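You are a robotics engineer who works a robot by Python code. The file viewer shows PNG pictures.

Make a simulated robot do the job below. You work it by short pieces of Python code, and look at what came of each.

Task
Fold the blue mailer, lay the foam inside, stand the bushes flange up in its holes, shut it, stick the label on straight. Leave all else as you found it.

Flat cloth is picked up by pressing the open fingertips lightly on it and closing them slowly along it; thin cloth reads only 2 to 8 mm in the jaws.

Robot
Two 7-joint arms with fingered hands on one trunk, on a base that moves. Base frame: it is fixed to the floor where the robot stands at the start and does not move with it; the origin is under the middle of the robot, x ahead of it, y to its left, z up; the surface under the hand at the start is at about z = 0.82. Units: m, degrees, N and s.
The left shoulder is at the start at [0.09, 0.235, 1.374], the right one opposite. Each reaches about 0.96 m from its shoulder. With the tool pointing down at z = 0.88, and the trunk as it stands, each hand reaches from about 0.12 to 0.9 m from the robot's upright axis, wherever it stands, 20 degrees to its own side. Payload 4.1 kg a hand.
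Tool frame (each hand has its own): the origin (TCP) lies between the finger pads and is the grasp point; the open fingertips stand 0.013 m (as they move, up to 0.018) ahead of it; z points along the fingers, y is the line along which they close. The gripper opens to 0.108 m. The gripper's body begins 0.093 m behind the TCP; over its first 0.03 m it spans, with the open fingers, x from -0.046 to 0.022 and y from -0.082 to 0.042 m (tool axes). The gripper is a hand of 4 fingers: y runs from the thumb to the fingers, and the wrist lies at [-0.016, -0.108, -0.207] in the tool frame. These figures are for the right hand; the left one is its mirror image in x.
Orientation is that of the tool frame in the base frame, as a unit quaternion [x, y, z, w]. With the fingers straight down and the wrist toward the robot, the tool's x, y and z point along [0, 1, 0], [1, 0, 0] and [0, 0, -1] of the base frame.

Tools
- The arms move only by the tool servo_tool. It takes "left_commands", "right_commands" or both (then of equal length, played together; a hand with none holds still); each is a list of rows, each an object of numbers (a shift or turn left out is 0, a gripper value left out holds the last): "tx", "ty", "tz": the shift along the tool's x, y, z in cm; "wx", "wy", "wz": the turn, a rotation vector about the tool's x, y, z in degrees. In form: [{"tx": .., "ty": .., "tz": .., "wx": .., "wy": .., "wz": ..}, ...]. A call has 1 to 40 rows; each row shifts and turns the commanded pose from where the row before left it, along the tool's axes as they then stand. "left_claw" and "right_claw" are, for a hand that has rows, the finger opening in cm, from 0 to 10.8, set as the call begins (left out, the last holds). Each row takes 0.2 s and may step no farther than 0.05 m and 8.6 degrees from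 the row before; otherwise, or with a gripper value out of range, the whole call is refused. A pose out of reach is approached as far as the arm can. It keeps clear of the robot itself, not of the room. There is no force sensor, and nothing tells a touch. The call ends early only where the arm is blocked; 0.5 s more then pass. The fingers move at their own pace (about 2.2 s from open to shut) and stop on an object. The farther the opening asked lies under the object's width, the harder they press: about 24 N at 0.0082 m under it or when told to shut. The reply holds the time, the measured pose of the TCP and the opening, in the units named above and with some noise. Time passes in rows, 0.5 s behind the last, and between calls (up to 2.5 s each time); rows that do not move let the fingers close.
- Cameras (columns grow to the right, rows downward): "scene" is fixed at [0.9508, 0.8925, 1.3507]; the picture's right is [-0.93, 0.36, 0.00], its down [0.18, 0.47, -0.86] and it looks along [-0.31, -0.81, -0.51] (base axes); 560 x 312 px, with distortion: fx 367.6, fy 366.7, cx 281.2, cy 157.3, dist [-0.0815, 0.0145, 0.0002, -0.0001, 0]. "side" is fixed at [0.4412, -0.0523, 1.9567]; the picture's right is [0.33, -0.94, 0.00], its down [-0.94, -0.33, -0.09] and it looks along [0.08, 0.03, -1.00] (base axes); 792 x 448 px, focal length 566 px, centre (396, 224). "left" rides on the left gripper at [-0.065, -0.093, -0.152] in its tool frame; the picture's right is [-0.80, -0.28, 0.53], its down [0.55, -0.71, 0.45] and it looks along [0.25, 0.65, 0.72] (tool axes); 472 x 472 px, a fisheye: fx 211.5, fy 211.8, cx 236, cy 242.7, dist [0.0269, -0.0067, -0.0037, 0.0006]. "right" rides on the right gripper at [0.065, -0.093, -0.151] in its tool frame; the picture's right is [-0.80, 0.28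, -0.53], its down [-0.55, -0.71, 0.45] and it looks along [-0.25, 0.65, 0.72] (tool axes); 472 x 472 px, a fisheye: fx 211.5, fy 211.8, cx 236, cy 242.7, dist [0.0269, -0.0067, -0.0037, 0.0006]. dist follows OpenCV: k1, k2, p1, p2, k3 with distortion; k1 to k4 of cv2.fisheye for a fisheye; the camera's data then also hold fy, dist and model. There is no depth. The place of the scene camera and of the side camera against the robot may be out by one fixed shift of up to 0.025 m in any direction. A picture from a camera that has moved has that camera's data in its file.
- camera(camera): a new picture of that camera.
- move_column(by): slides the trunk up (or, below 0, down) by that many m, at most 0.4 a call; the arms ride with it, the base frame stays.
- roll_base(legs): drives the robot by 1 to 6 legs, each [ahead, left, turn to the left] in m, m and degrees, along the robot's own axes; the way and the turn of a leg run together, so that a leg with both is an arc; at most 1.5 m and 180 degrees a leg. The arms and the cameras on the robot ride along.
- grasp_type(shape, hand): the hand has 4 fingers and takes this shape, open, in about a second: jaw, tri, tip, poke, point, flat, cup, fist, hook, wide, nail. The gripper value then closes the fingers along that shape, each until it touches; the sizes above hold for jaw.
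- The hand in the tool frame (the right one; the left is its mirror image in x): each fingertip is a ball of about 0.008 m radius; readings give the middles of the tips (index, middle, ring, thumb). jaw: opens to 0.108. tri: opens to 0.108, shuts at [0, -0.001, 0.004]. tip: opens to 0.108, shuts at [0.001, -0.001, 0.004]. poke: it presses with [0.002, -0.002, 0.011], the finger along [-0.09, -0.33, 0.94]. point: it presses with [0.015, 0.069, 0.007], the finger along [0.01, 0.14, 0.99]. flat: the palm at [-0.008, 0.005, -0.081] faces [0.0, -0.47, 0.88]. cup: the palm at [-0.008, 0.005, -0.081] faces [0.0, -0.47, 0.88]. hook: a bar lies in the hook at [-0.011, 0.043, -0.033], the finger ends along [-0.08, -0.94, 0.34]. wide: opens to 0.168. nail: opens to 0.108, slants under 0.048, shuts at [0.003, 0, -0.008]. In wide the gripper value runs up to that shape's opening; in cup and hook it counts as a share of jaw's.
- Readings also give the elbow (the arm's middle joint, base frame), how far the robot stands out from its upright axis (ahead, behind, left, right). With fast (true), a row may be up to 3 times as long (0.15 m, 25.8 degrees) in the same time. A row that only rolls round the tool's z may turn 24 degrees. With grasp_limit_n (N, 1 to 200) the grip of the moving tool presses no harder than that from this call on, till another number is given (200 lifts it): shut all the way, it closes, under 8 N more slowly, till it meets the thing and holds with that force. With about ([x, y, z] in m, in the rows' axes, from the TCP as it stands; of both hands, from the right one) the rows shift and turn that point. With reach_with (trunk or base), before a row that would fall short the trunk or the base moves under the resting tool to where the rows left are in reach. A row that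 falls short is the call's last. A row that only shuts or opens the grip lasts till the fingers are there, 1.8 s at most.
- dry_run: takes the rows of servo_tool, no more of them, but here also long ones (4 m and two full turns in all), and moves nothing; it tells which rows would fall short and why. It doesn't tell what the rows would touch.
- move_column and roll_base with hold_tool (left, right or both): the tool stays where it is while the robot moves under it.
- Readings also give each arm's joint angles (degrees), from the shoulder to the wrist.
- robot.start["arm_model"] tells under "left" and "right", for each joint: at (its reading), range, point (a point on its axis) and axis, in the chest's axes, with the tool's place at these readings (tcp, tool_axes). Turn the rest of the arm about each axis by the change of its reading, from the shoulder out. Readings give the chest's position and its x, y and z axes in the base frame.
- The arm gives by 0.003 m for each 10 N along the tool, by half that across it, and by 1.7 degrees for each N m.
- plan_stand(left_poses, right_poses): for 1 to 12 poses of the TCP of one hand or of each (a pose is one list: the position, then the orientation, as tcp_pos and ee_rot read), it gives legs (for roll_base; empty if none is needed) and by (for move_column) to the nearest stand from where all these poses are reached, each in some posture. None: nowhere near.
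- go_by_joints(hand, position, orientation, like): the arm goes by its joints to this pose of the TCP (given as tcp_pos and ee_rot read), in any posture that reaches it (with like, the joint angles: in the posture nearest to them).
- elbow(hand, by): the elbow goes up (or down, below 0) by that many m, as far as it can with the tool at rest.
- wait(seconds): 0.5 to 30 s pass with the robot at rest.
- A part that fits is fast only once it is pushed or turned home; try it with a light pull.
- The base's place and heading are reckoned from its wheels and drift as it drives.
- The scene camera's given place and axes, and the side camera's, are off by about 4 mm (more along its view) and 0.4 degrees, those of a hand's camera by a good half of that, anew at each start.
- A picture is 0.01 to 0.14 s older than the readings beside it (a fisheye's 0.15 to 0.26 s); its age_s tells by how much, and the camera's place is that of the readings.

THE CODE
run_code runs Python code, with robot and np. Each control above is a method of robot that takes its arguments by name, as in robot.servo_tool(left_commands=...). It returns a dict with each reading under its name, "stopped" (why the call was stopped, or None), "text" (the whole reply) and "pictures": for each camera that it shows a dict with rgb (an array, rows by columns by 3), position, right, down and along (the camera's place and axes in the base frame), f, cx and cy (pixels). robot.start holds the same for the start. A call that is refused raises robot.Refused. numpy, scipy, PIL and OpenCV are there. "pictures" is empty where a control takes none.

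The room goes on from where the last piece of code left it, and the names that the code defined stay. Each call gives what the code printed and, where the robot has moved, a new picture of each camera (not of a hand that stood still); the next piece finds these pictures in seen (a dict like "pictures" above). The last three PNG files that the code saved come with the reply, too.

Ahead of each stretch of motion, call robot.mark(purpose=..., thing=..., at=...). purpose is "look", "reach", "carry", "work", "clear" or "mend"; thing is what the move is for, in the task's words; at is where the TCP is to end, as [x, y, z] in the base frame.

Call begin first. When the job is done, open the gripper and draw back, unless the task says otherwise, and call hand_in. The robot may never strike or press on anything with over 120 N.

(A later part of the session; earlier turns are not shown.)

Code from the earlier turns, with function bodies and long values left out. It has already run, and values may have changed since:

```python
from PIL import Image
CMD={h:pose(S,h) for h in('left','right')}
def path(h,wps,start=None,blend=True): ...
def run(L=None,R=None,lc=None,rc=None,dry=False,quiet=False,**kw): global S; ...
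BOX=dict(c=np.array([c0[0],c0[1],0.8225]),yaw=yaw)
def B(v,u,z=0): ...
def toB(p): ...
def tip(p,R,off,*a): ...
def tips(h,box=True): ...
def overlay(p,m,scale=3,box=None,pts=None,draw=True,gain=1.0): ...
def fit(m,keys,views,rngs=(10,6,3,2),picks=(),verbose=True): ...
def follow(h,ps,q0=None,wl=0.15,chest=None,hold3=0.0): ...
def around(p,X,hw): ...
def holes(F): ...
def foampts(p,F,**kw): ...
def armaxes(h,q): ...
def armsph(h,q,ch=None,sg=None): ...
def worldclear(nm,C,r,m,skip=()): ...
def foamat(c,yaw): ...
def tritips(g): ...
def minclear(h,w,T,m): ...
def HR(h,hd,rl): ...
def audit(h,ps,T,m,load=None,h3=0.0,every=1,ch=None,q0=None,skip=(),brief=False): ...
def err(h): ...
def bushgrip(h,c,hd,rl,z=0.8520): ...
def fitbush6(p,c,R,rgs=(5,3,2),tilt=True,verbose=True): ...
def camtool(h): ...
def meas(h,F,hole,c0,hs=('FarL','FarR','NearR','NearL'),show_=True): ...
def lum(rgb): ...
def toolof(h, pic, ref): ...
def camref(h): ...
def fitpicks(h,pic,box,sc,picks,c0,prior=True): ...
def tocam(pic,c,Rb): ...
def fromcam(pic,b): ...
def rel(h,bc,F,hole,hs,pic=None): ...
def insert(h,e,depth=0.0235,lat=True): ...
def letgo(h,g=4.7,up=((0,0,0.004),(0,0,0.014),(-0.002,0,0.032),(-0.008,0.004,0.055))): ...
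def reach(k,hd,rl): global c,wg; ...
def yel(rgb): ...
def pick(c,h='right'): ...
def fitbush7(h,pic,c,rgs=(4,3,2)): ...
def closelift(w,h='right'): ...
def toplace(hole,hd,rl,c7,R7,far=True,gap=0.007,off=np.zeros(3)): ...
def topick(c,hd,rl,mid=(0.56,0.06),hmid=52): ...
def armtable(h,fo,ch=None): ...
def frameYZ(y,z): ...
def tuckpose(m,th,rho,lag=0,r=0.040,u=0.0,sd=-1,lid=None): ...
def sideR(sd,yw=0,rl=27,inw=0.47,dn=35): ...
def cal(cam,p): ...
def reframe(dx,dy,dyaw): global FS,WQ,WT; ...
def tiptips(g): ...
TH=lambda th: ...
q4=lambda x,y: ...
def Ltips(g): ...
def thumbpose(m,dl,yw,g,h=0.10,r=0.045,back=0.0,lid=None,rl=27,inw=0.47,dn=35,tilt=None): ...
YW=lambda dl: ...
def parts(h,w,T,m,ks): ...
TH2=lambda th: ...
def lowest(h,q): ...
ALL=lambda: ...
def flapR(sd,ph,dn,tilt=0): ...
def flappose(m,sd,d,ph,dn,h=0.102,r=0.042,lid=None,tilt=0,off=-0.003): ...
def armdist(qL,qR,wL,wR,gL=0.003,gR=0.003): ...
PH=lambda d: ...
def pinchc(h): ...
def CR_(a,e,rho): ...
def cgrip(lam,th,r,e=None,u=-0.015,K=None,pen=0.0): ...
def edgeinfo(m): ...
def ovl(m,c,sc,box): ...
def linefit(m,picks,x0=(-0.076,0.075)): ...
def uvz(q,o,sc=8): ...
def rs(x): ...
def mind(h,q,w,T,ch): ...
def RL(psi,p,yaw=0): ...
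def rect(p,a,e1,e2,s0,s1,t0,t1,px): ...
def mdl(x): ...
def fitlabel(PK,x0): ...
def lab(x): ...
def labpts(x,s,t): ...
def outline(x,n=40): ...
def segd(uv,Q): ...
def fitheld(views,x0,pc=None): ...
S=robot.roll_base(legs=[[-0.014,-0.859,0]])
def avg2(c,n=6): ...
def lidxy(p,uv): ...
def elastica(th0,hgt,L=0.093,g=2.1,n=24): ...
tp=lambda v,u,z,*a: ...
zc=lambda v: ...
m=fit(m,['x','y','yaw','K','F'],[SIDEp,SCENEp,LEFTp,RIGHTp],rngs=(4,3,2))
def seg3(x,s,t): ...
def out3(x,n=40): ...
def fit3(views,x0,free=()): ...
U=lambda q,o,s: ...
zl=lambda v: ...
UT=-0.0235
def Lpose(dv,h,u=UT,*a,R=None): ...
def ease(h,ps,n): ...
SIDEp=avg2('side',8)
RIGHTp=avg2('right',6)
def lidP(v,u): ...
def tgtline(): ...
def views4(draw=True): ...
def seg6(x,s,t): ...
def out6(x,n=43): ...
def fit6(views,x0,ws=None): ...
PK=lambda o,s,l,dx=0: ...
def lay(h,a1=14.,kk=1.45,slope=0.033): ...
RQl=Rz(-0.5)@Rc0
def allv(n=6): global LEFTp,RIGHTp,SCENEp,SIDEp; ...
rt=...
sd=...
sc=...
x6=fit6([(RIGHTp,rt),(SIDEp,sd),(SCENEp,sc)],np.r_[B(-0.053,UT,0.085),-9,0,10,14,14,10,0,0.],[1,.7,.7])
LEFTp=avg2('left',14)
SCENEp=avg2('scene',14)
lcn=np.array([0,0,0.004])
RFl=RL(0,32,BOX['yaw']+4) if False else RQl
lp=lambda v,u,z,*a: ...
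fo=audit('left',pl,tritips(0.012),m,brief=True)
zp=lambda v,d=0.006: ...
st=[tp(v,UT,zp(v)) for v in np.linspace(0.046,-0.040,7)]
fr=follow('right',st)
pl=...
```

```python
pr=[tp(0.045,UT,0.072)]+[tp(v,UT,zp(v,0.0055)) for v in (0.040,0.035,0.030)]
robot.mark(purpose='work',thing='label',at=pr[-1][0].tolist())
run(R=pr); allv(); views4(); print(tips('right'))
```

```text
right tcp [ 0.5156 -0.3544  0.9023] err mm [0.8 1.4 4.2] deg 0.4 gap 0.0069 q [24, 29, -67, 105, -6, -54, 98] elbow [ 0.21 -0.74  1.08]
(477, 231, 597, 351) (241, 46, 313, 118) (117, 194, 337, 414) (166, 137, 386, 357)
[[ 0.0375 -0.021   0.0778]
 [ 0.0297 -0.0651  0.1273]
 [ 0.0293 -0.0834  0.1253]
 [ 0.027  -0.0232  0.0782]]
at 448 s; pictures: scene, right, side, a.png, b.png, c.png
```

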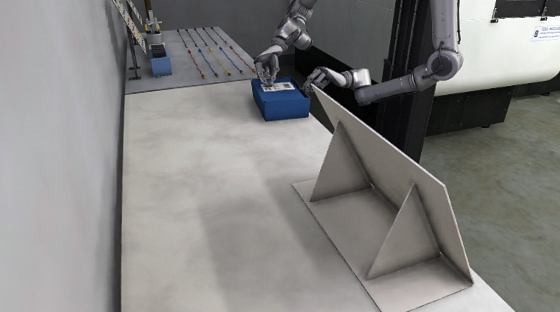

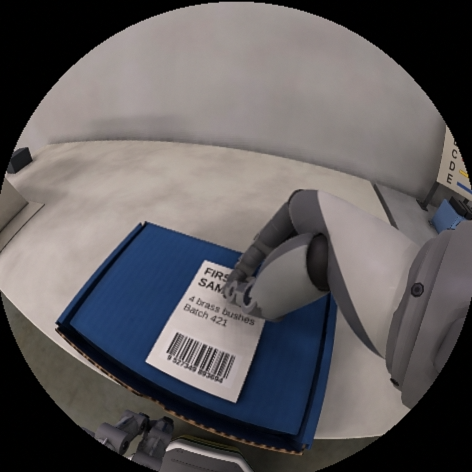

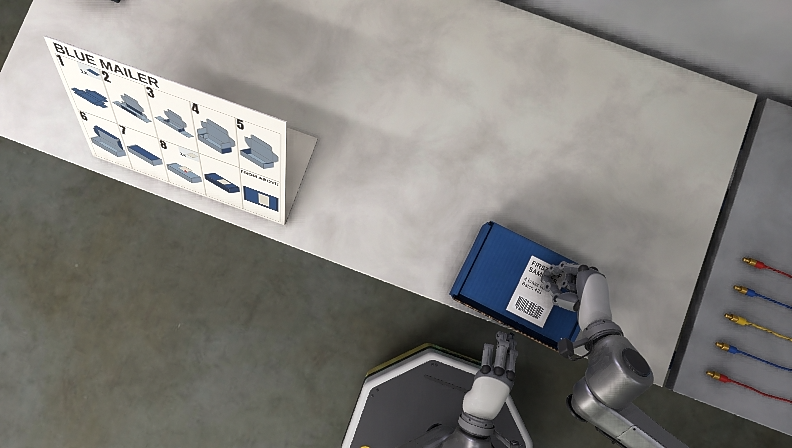

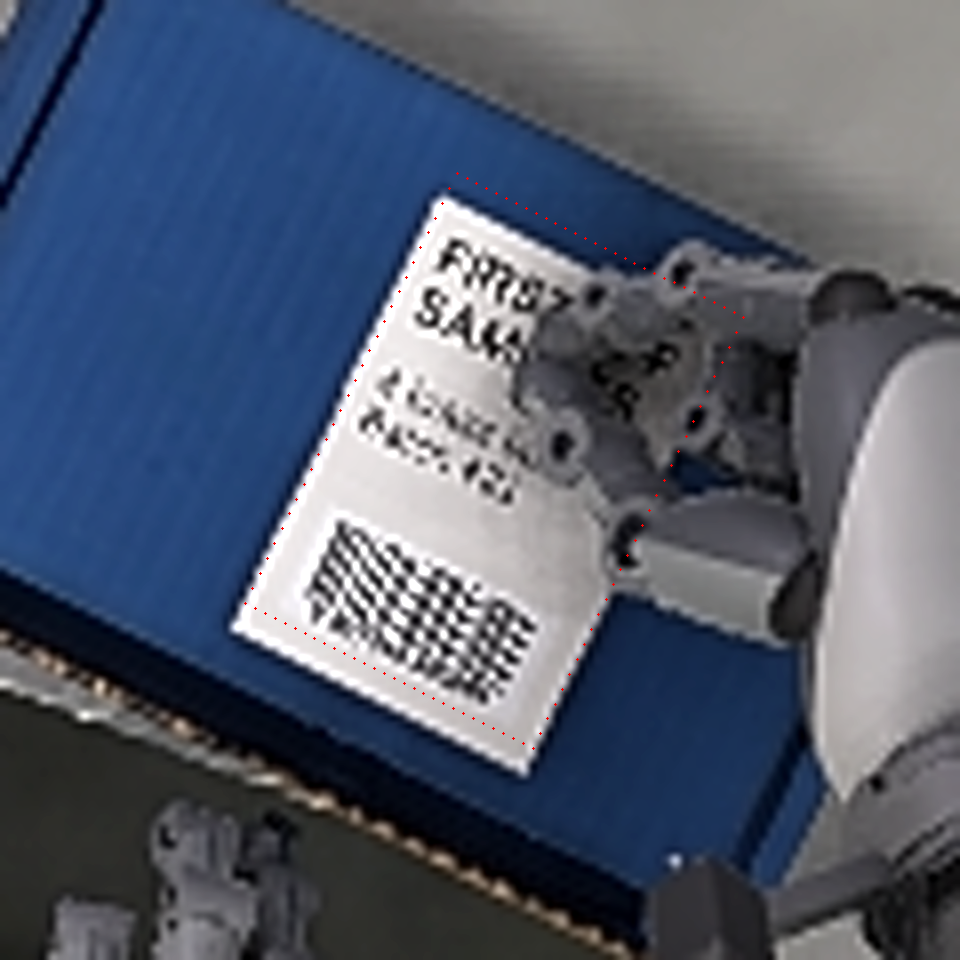

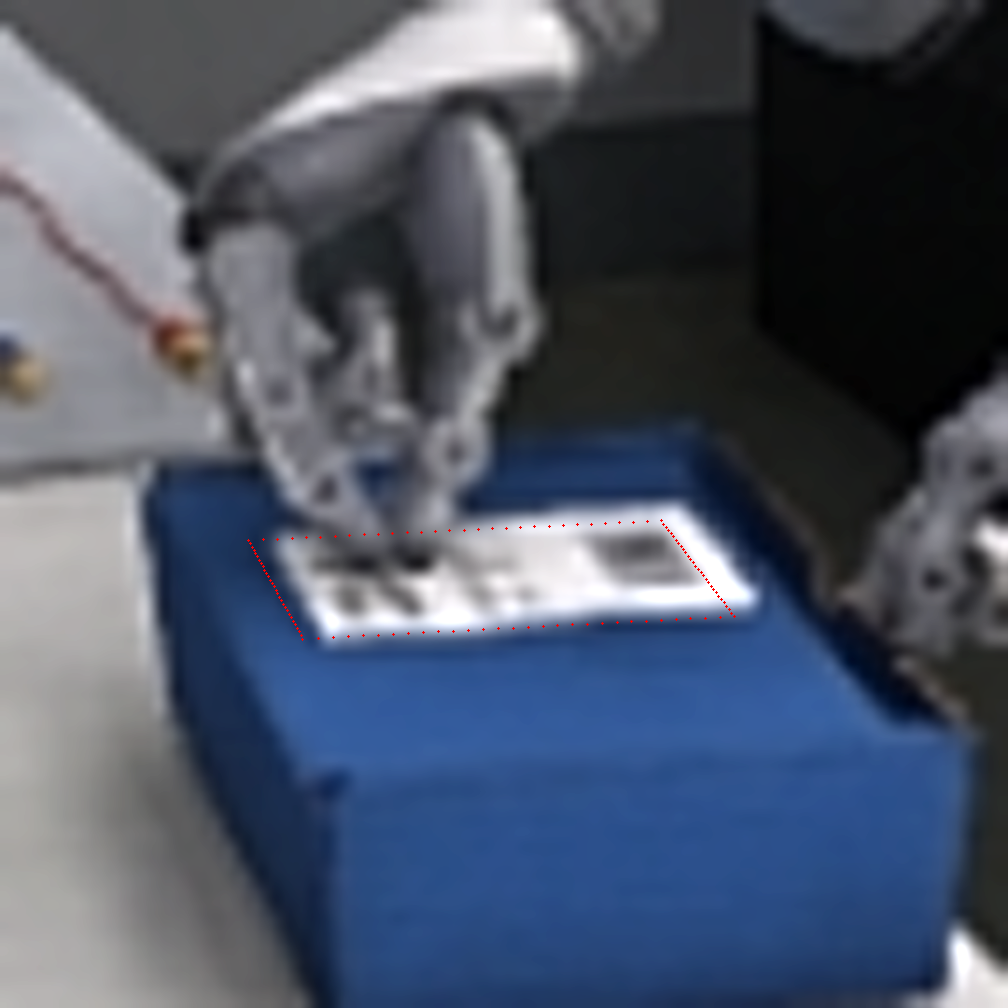

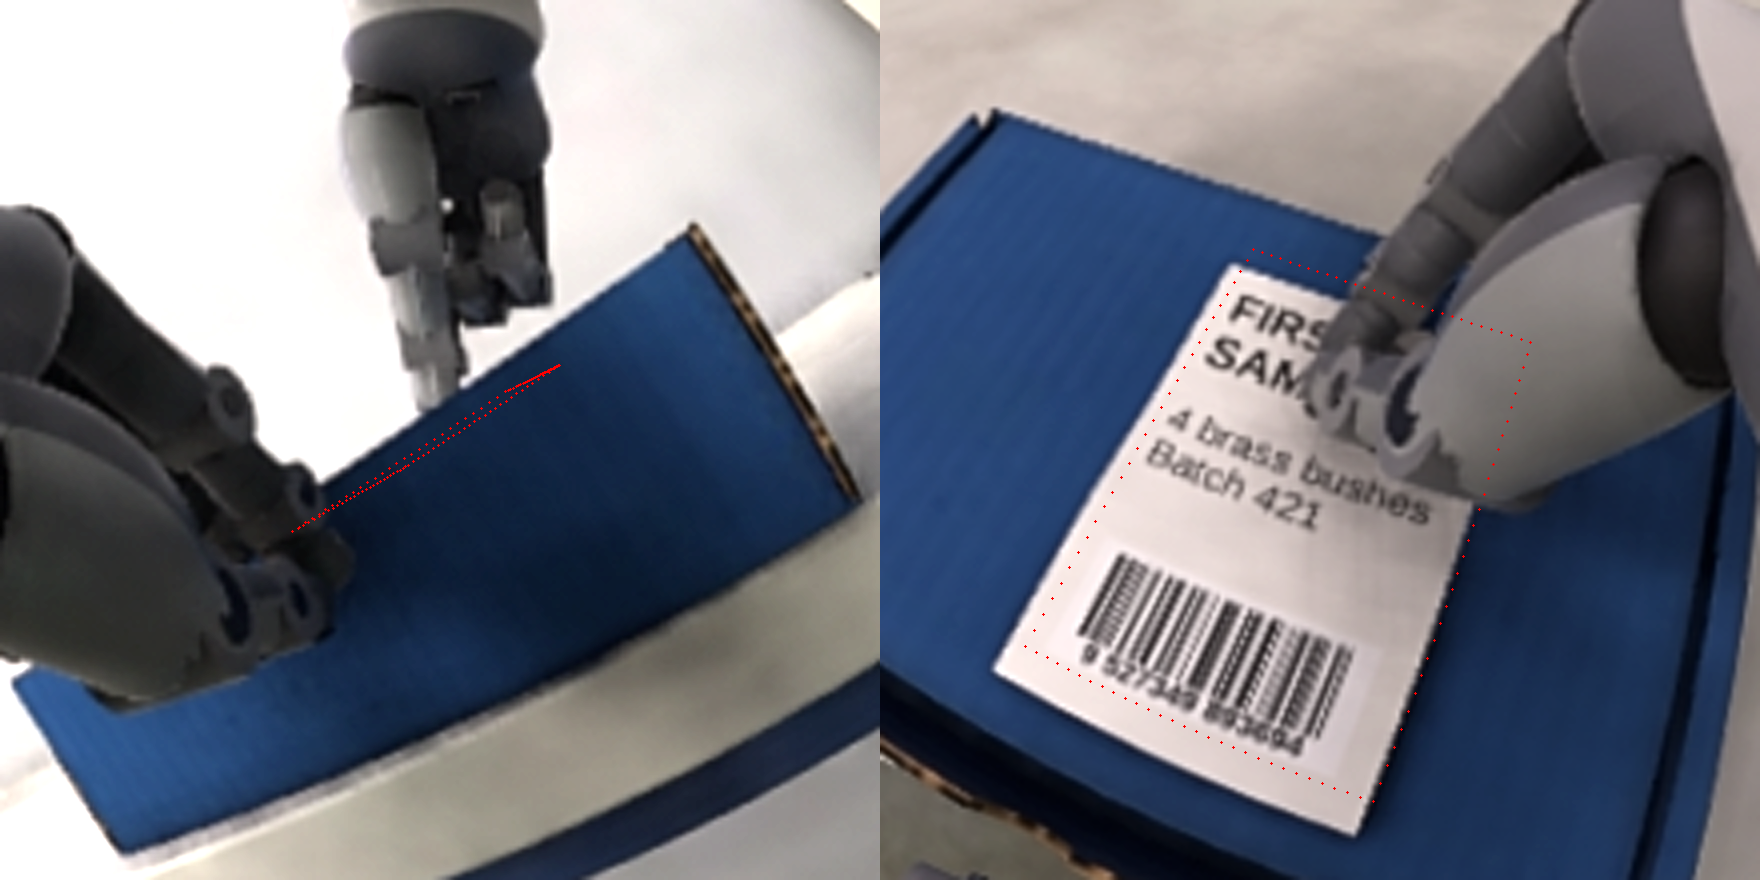

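```python
pr=[tp(v,UT+0.001,zp(v,0.0075)) for v in np.linspace(0.024,-0.047,11)]
robot.mark(purpose='work',thing='label',at=pr[-1][0].tolist())
run(R=pr); allv(); views4(); print(tips('right'))
```

```text
right tcp [ 0.4399 -0.3404  0.9007] err mm [1.  2.  7.1] deg 0.8 gap 0.0055 q [16, 28, -70, 112, -15, -58, 100] elbow [ 0.16 -0.75  1.05]
(477, 231, 597, 351) (241, 46, 313, 118) (145, 136, 365, 356) (166, 137, 386, 357)
[[-0.0377 -0.0175  0.0756]
 [-0.0485 -0.0591  0.1208]
 [-0.0489 -0.08    0.1191]
 [-0.05   -0.0216  0.0766]]
at 450 s; pictures: scene, right, side, a.png, b.png, c.png
```

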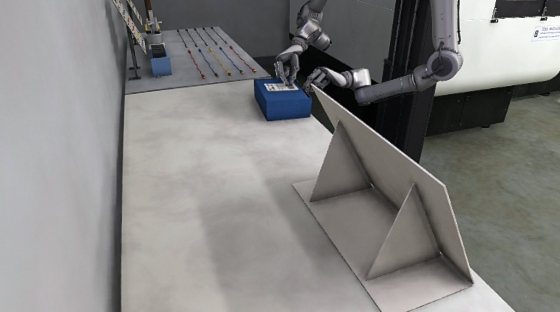

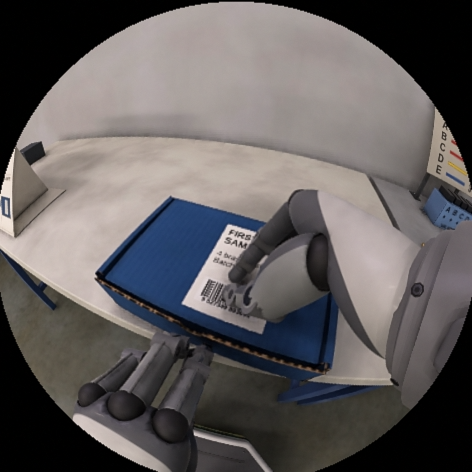

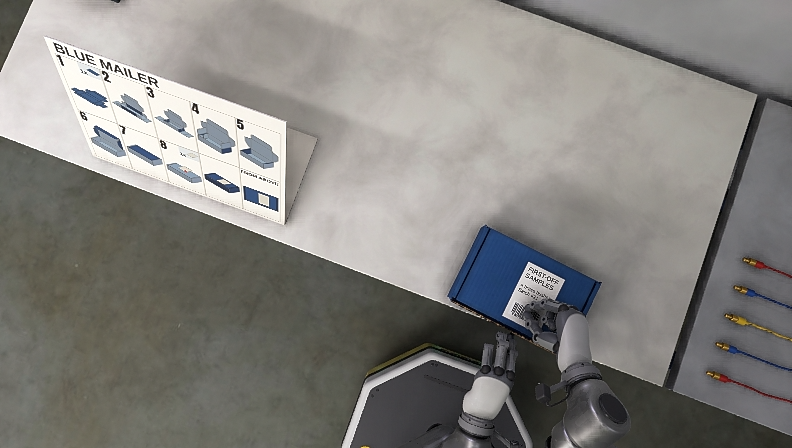

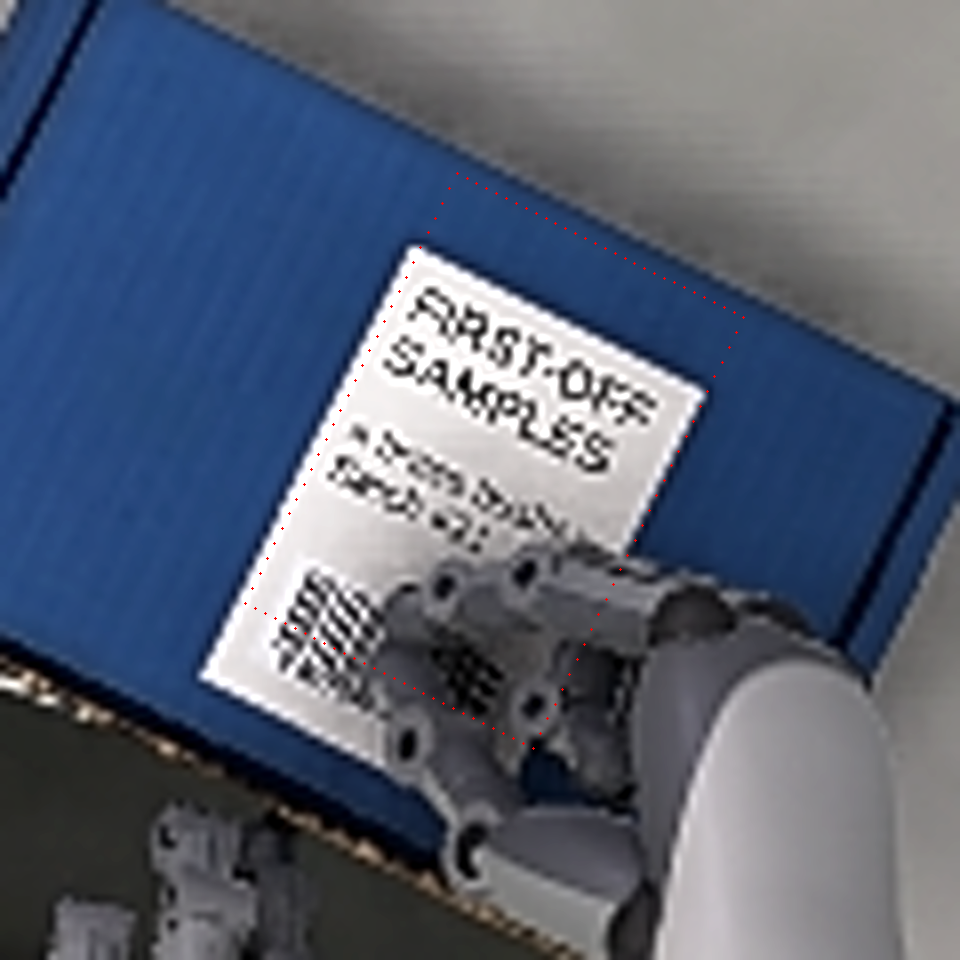

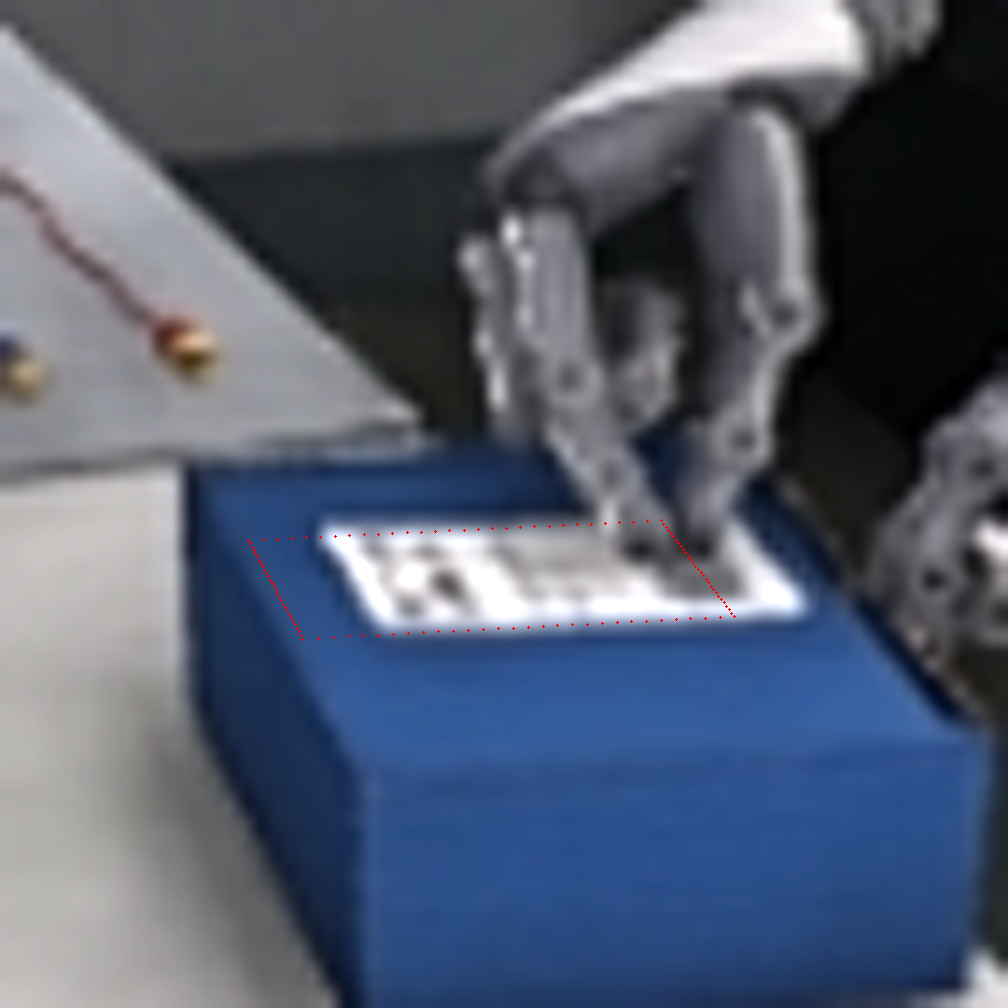

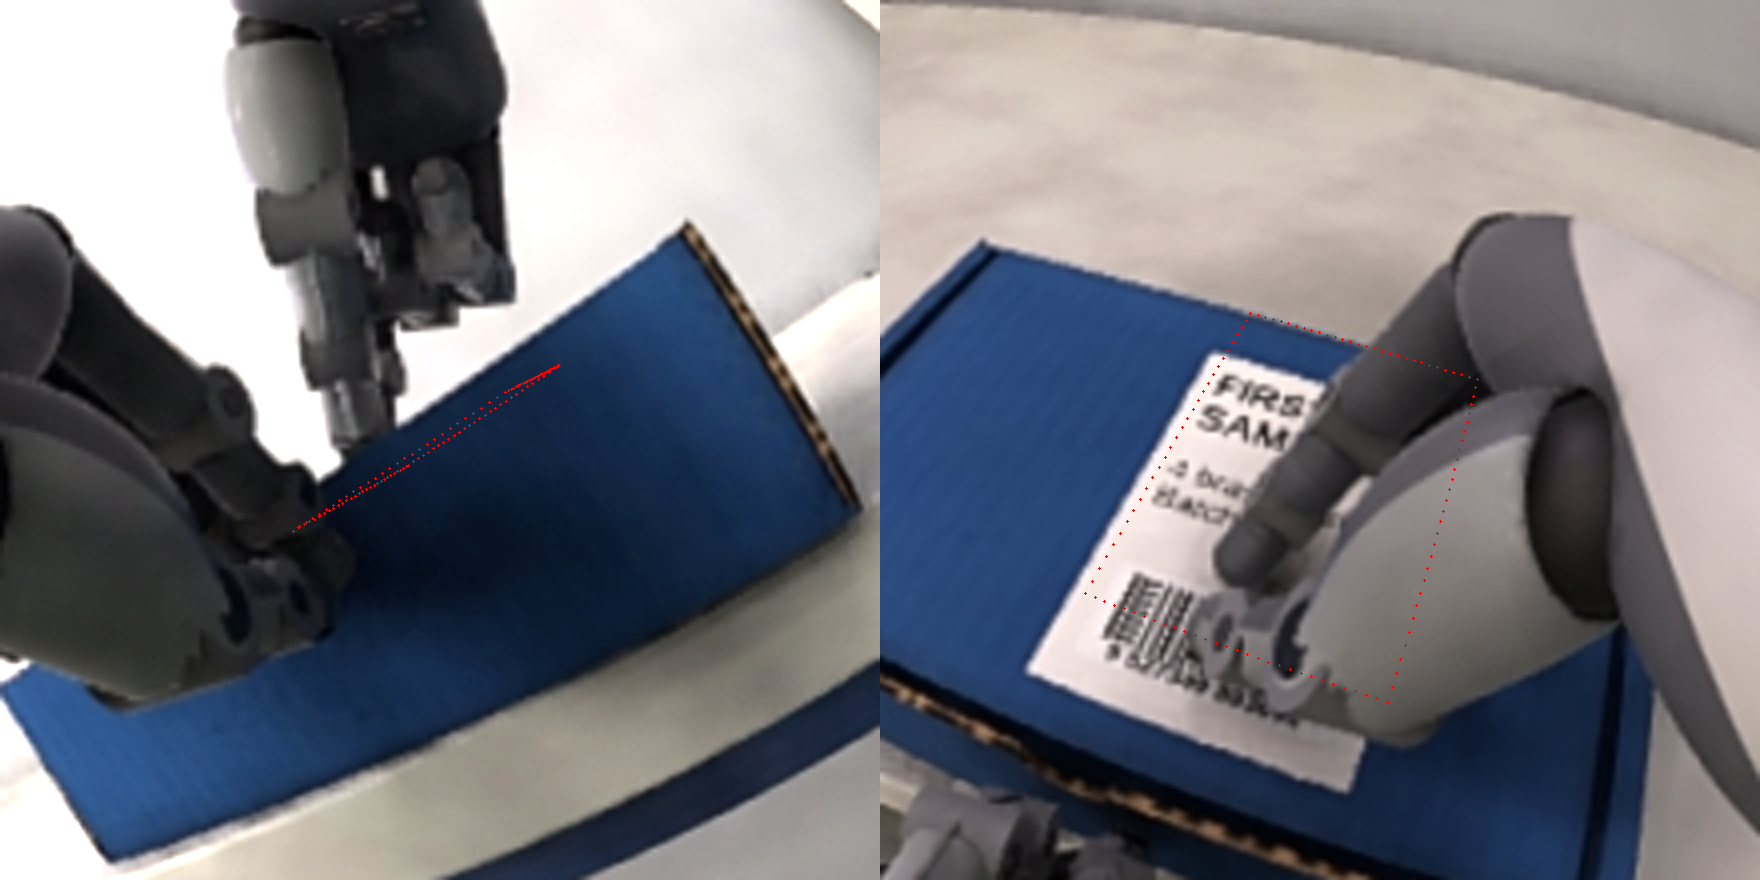

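```python
m=fit(dict(m,K=92,lid=90),['x','y','yaw','K','F'],[SIDEp,SCENEp,LEFTp,RIGHTp],rngs=(6,4,3,2))
print('box in old coords',toB([m['x'],m['y'],0.8235]))
LX=lambda p,o,s,qs,dx=0:[np.round(lidxy(p,U((q[0]-dx,q[1]),o,s)),4).tolist() for q in qs]
print('side label',LX(SIDEp,(477,231),8,[(413,243),(708,391),(197,679),(380,772),(628,548)]))
print('side lid',LX(SIDEp,(477,231),8,[(145,0),(500,180),(945,402),(102,0),(10,190),(0,632),(400,842),(930,425),(835,645)]))
print('right label',LX(RIGHTp,(145,136),4,[(1209,352),(1027,671),(1352,795),(1368,740),(1328,383)],880))
print('right lid',LX(RIGHTp,(145,136),4,[(987,240),(1200,300),(1360,347),(900,345),(890,668),(1100,760),(1400,868),(1612,690),(1588,860)],880))
bx=around(SIDEp,[0.487,-0.326,0.89],85); print(bx)
Image.fromarray(overlay(SIDEp,m,7,bx,draw=True,gain=1.3)).save('a.png')
Image.fromarray(overlay(RIGHTp,m,5,(80,180,360,400),draw=False,gain=1.3)).save('b.png')
```

```text
{'x': 0.4803, 'y': -0.3236, 'yaw': -8.5, 'K': 89.7, 'F': 89.1} n [241, 341, 143, 109] med 0.74
box in old coords [-0.00780737  0.00016203  0.        ]
side label [[0.0446, 0.0163], [0.0447, -0.0615], [-0.0711, 0.0166], [-0.0711, -0.0316], [0.0028, -0.0608]]
side lid [[0.0678, 0.0989], [0.0674, 0.0045], [0.0677, -0.1127], [0.0632, 0.1081], [0.0126, 0.1075], [-0.0823, 0.0631], [-0.0837, -0.0431], [0.0612, -0.1118], [0.0043, -0.1144]]
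right label [[0.0412, 0.0193], [-0.074, 0.0172], [-0.0738, -0.0603], [-0.0603, -0.0598], [0.043, -0.0185]]
right lid [[0.0654, 0.1171], [0.0635, 0.0317], [0.0628, -0.0232], [0.0058, 0.1117], [-0.0877, 0.0472], [-0.0865, -0.0075], [-0.0861, -0.0747], [-0.029, -0.1141], [-0.0727, -0.1147]]
(441, 201, 611, 371)
at 450 s; pictures: a.png, b.png
```

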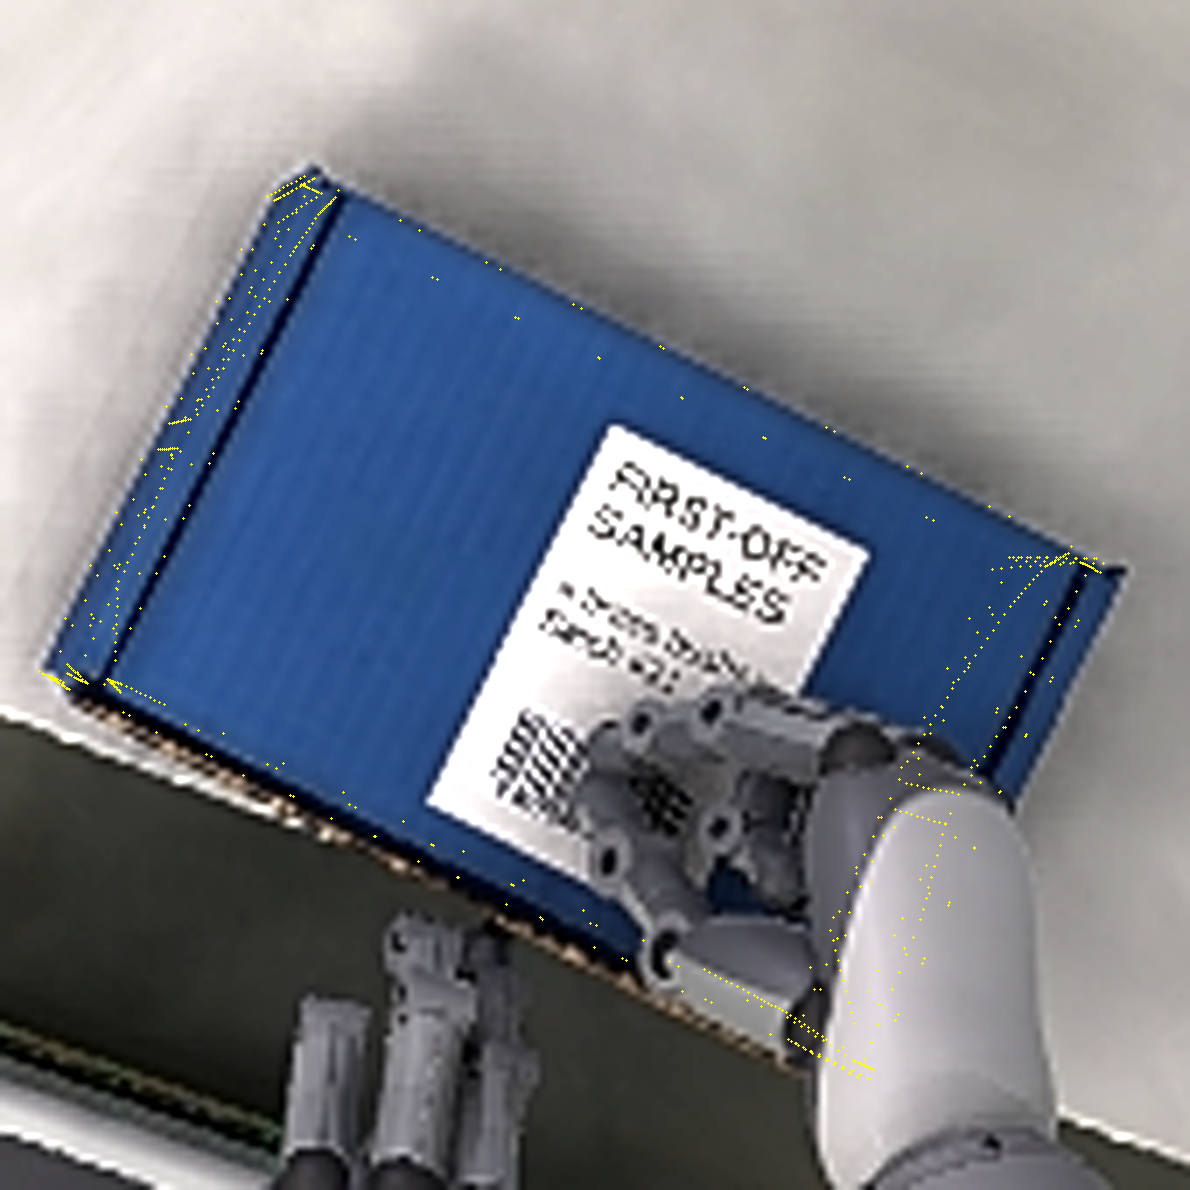

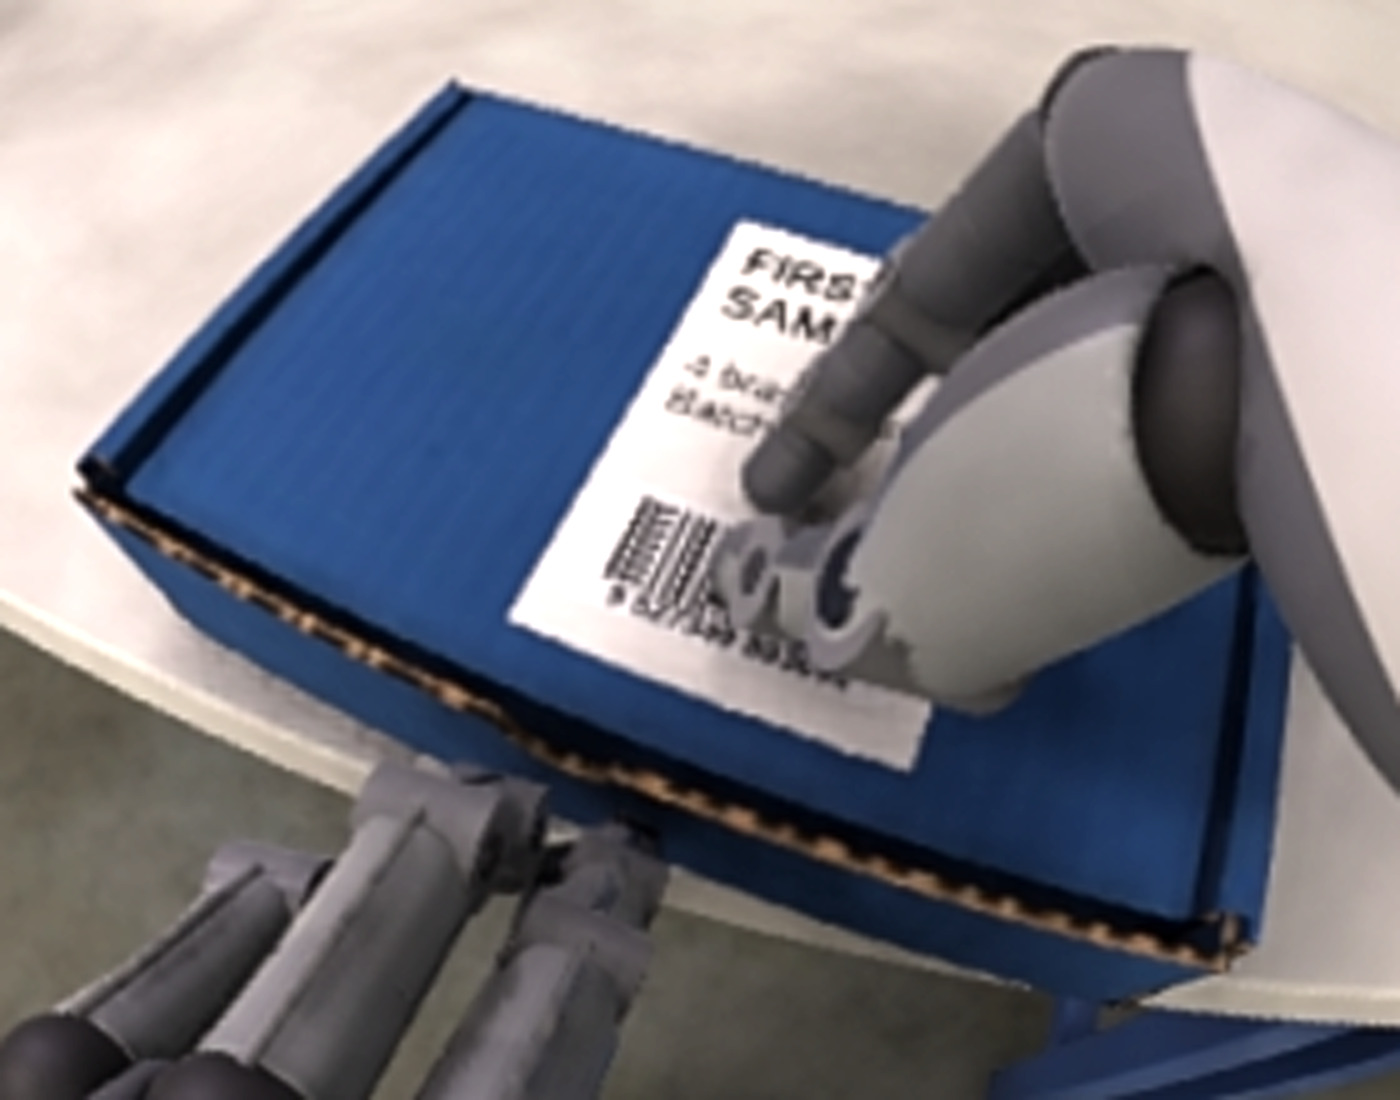

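```python
pr=[tp(v,UT+0.001,zp(v,0.0075)) for v in (-0.052,-0.057,-0.061,-0.061)]
pl=[lp(-0.104,-0.008,0.049),lp(-0.103,-0.008,0.049)]
fr=follow('right',pr); print(armdist(S['left_joint angles'],fr[-1][0],pl[-1],pr[-1],0.0,0.0),parts('right',(pr[-1][0]+[0,0,0.007],pr[-1][1]),np.array(S['right_fingertips']),dict(m,lid=92),['F','lid']))
d=armdist(S['left_joint angles'],fr[-1][0],pl[-1],pr[-1],0.0,0.0)[2]
if d>12:
    robot.mark(purpose='work',thing='label',at=pr[-1][0].tolist())
    run(L=pl,R=pr); print(tips('right')); print(tips('left'))
    allv(4); views4(False)
```

```text
('idxT', 'thbT', 14) F:thbT 11 | lid:idxT -0
left tcp [ 0.383  -0.3157  0.8734] err mm [ 1.3  0.6 -1.2] deg 0.1 gap 0.0 q [-11, 16, -57, 82, -110, -66, 123] elbow [ 0.   -0.03  1.02]
right tcp [ 0.4251 -0.3369  0.901 ] err mm [-0.   3.2  7.9] deg 0.7 gap 0.0068 q [14, 28, -70, 114, -16, -60, 99] elbow [ 0.15 -0.74  1.04]
[[-0.0524 -0.0184  0.0754]
 [-0.0632 -0.0555  0.1166]
 [-0.0652 -0.0763  0.1154]
 [-0.0675 -0.0206  0.0761]]
[[-0.0977 -0.0164  0.0508]
 [-0.1046  0.0024  0.0482]
 [-0.1722  0.0069  0.0831]
 [-0.1048 -0.0089  0.0443]]
(477, 231, 597, 351) (241, 46, 313, 118) (149, 128, 369, 348) (165, 136, 385, 356)
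at 452 s; pictures: scene, right, side, a.png, b.png, c.png
```

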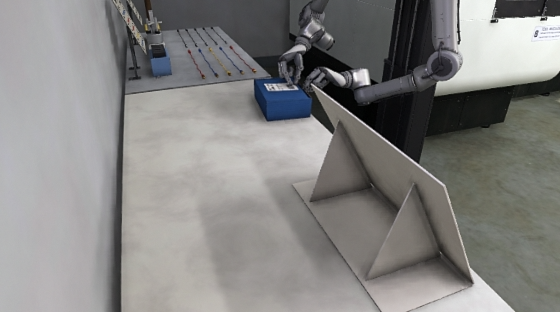

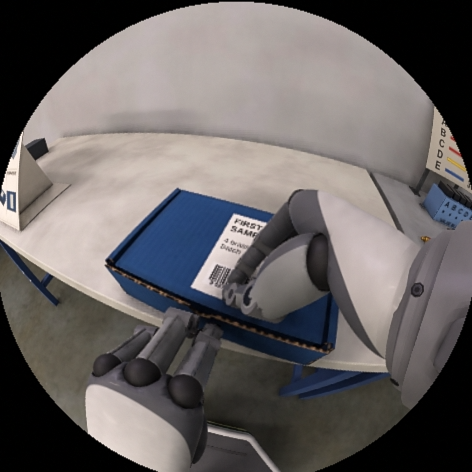

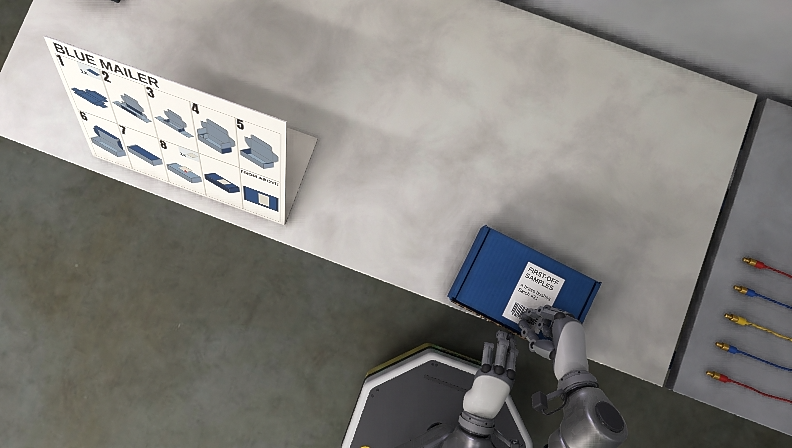

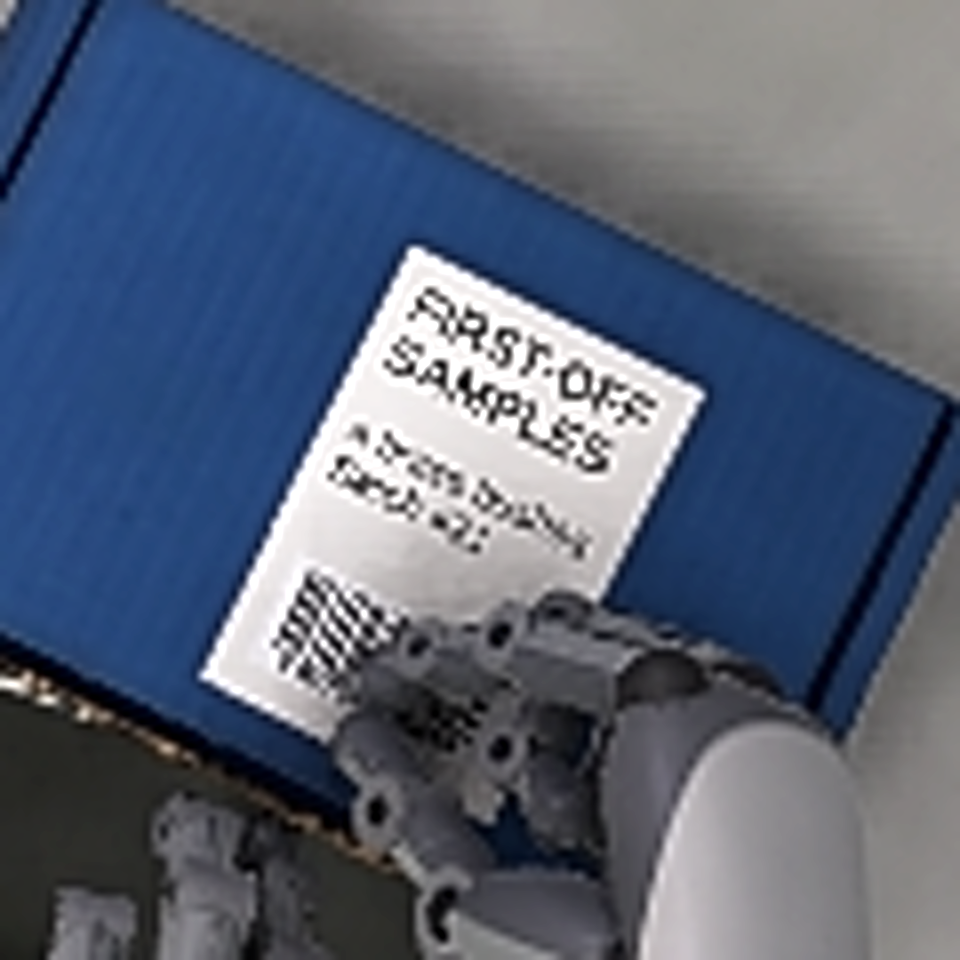

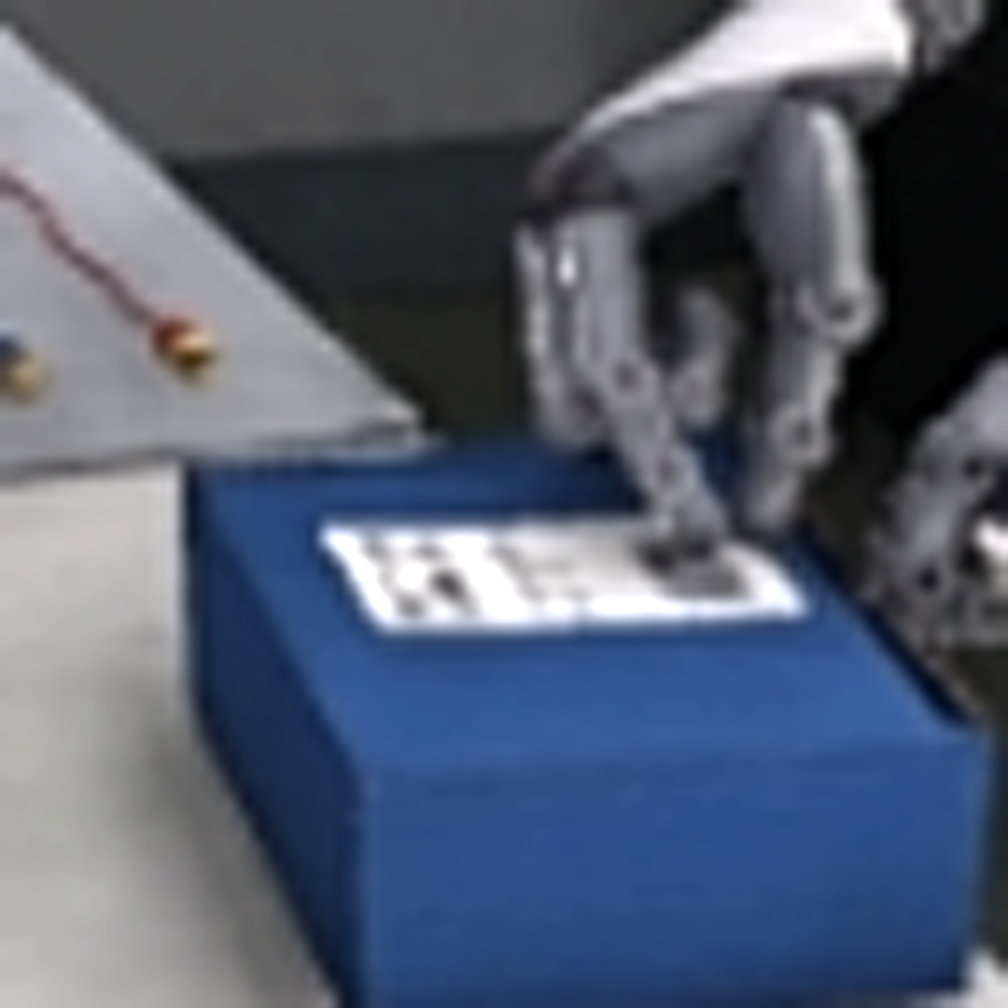

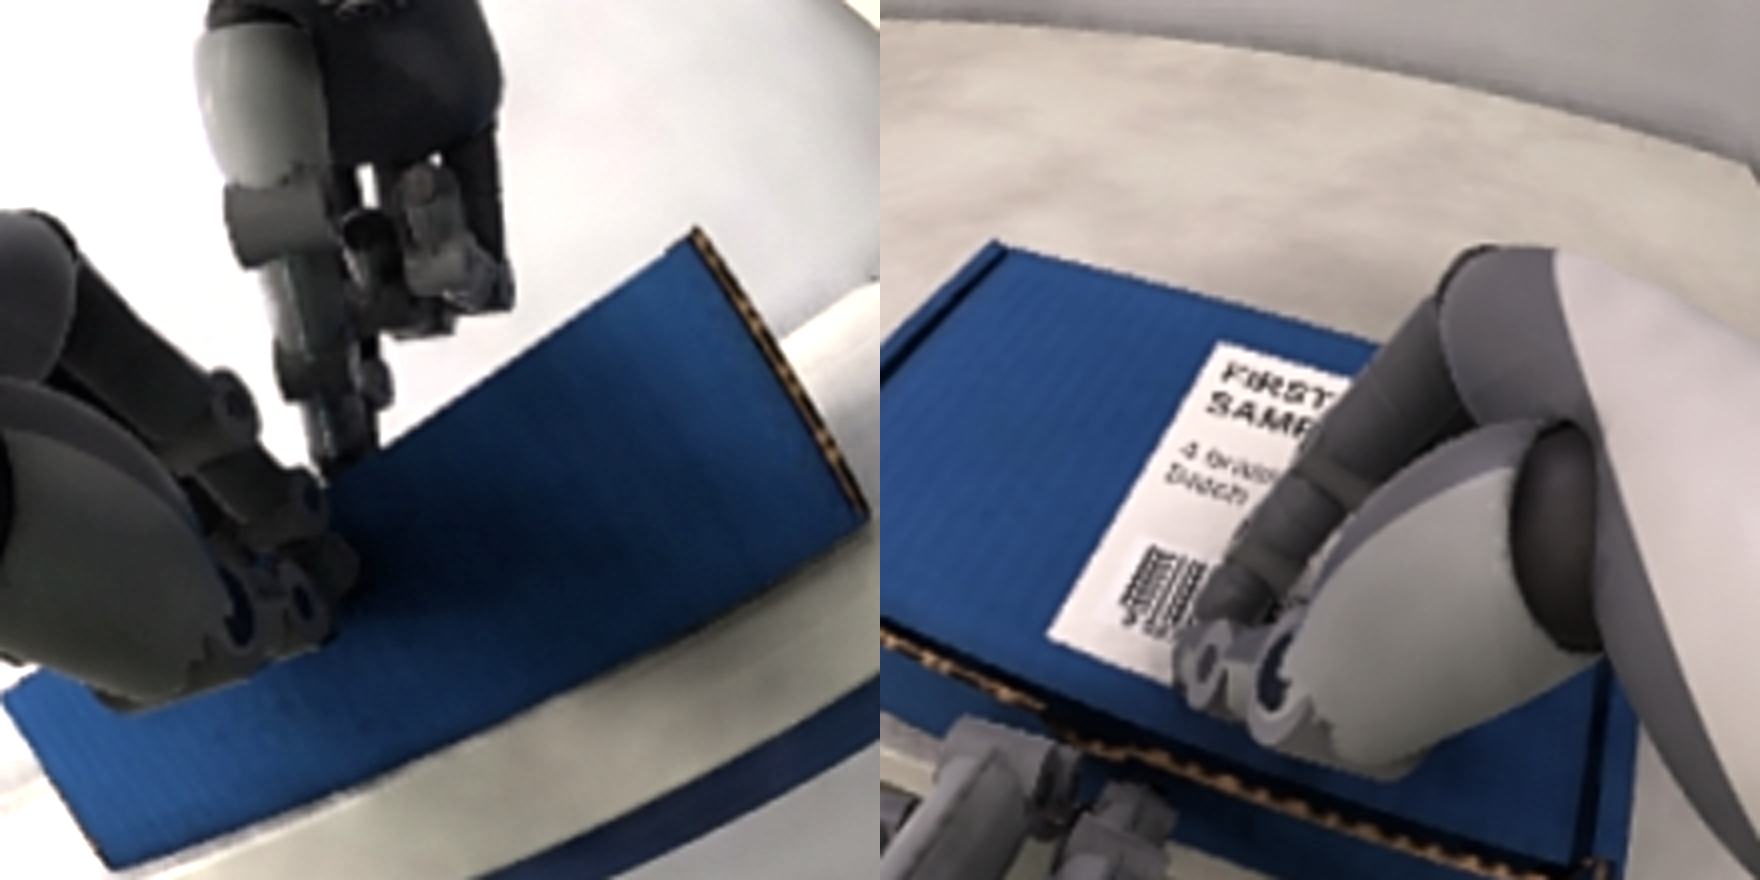

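```python
pr=[tp(-0.060,UT+0.001,0.077),tp(-0.056,UT+0.001,0.088),tp(-0.035,UT+0.001,0.099),tp(-0.005,UT+0.001,0.103),tp(0.024,UT+0.001,0.100),tp(0.040,UT+0.001,0.091)]
robot.mark(purpose='reach',thing='label',at=pr[-1][0].tolist())
run(R=pr); print(tips('right'))
allv(6); views4(False)
```

```text
right tcp [ 0.5234 -0.3538  0.9179] err mm [-1.4  2.7  0.5] deg 0.2 gap 0.0026 q [25, 29, -66, 107, -3, -56, 97] elbow [ 0.22 -0.75  1.08]
[[ 0.0507 -0.0181  0.0902]
 [ 0.0368 -0.0559  0.1339]
 [ 0.0348 -0.0767  0.1328]
 [ 0.0289 -0.0218  0.0902]]
(477, 231, 597, 351) (241, 46, 313, 118) (115, 208, 335, 428) (165, 136, 385, 356)
at 454 s; pictures: scene, right, side, a.png, b.png, c.png
```

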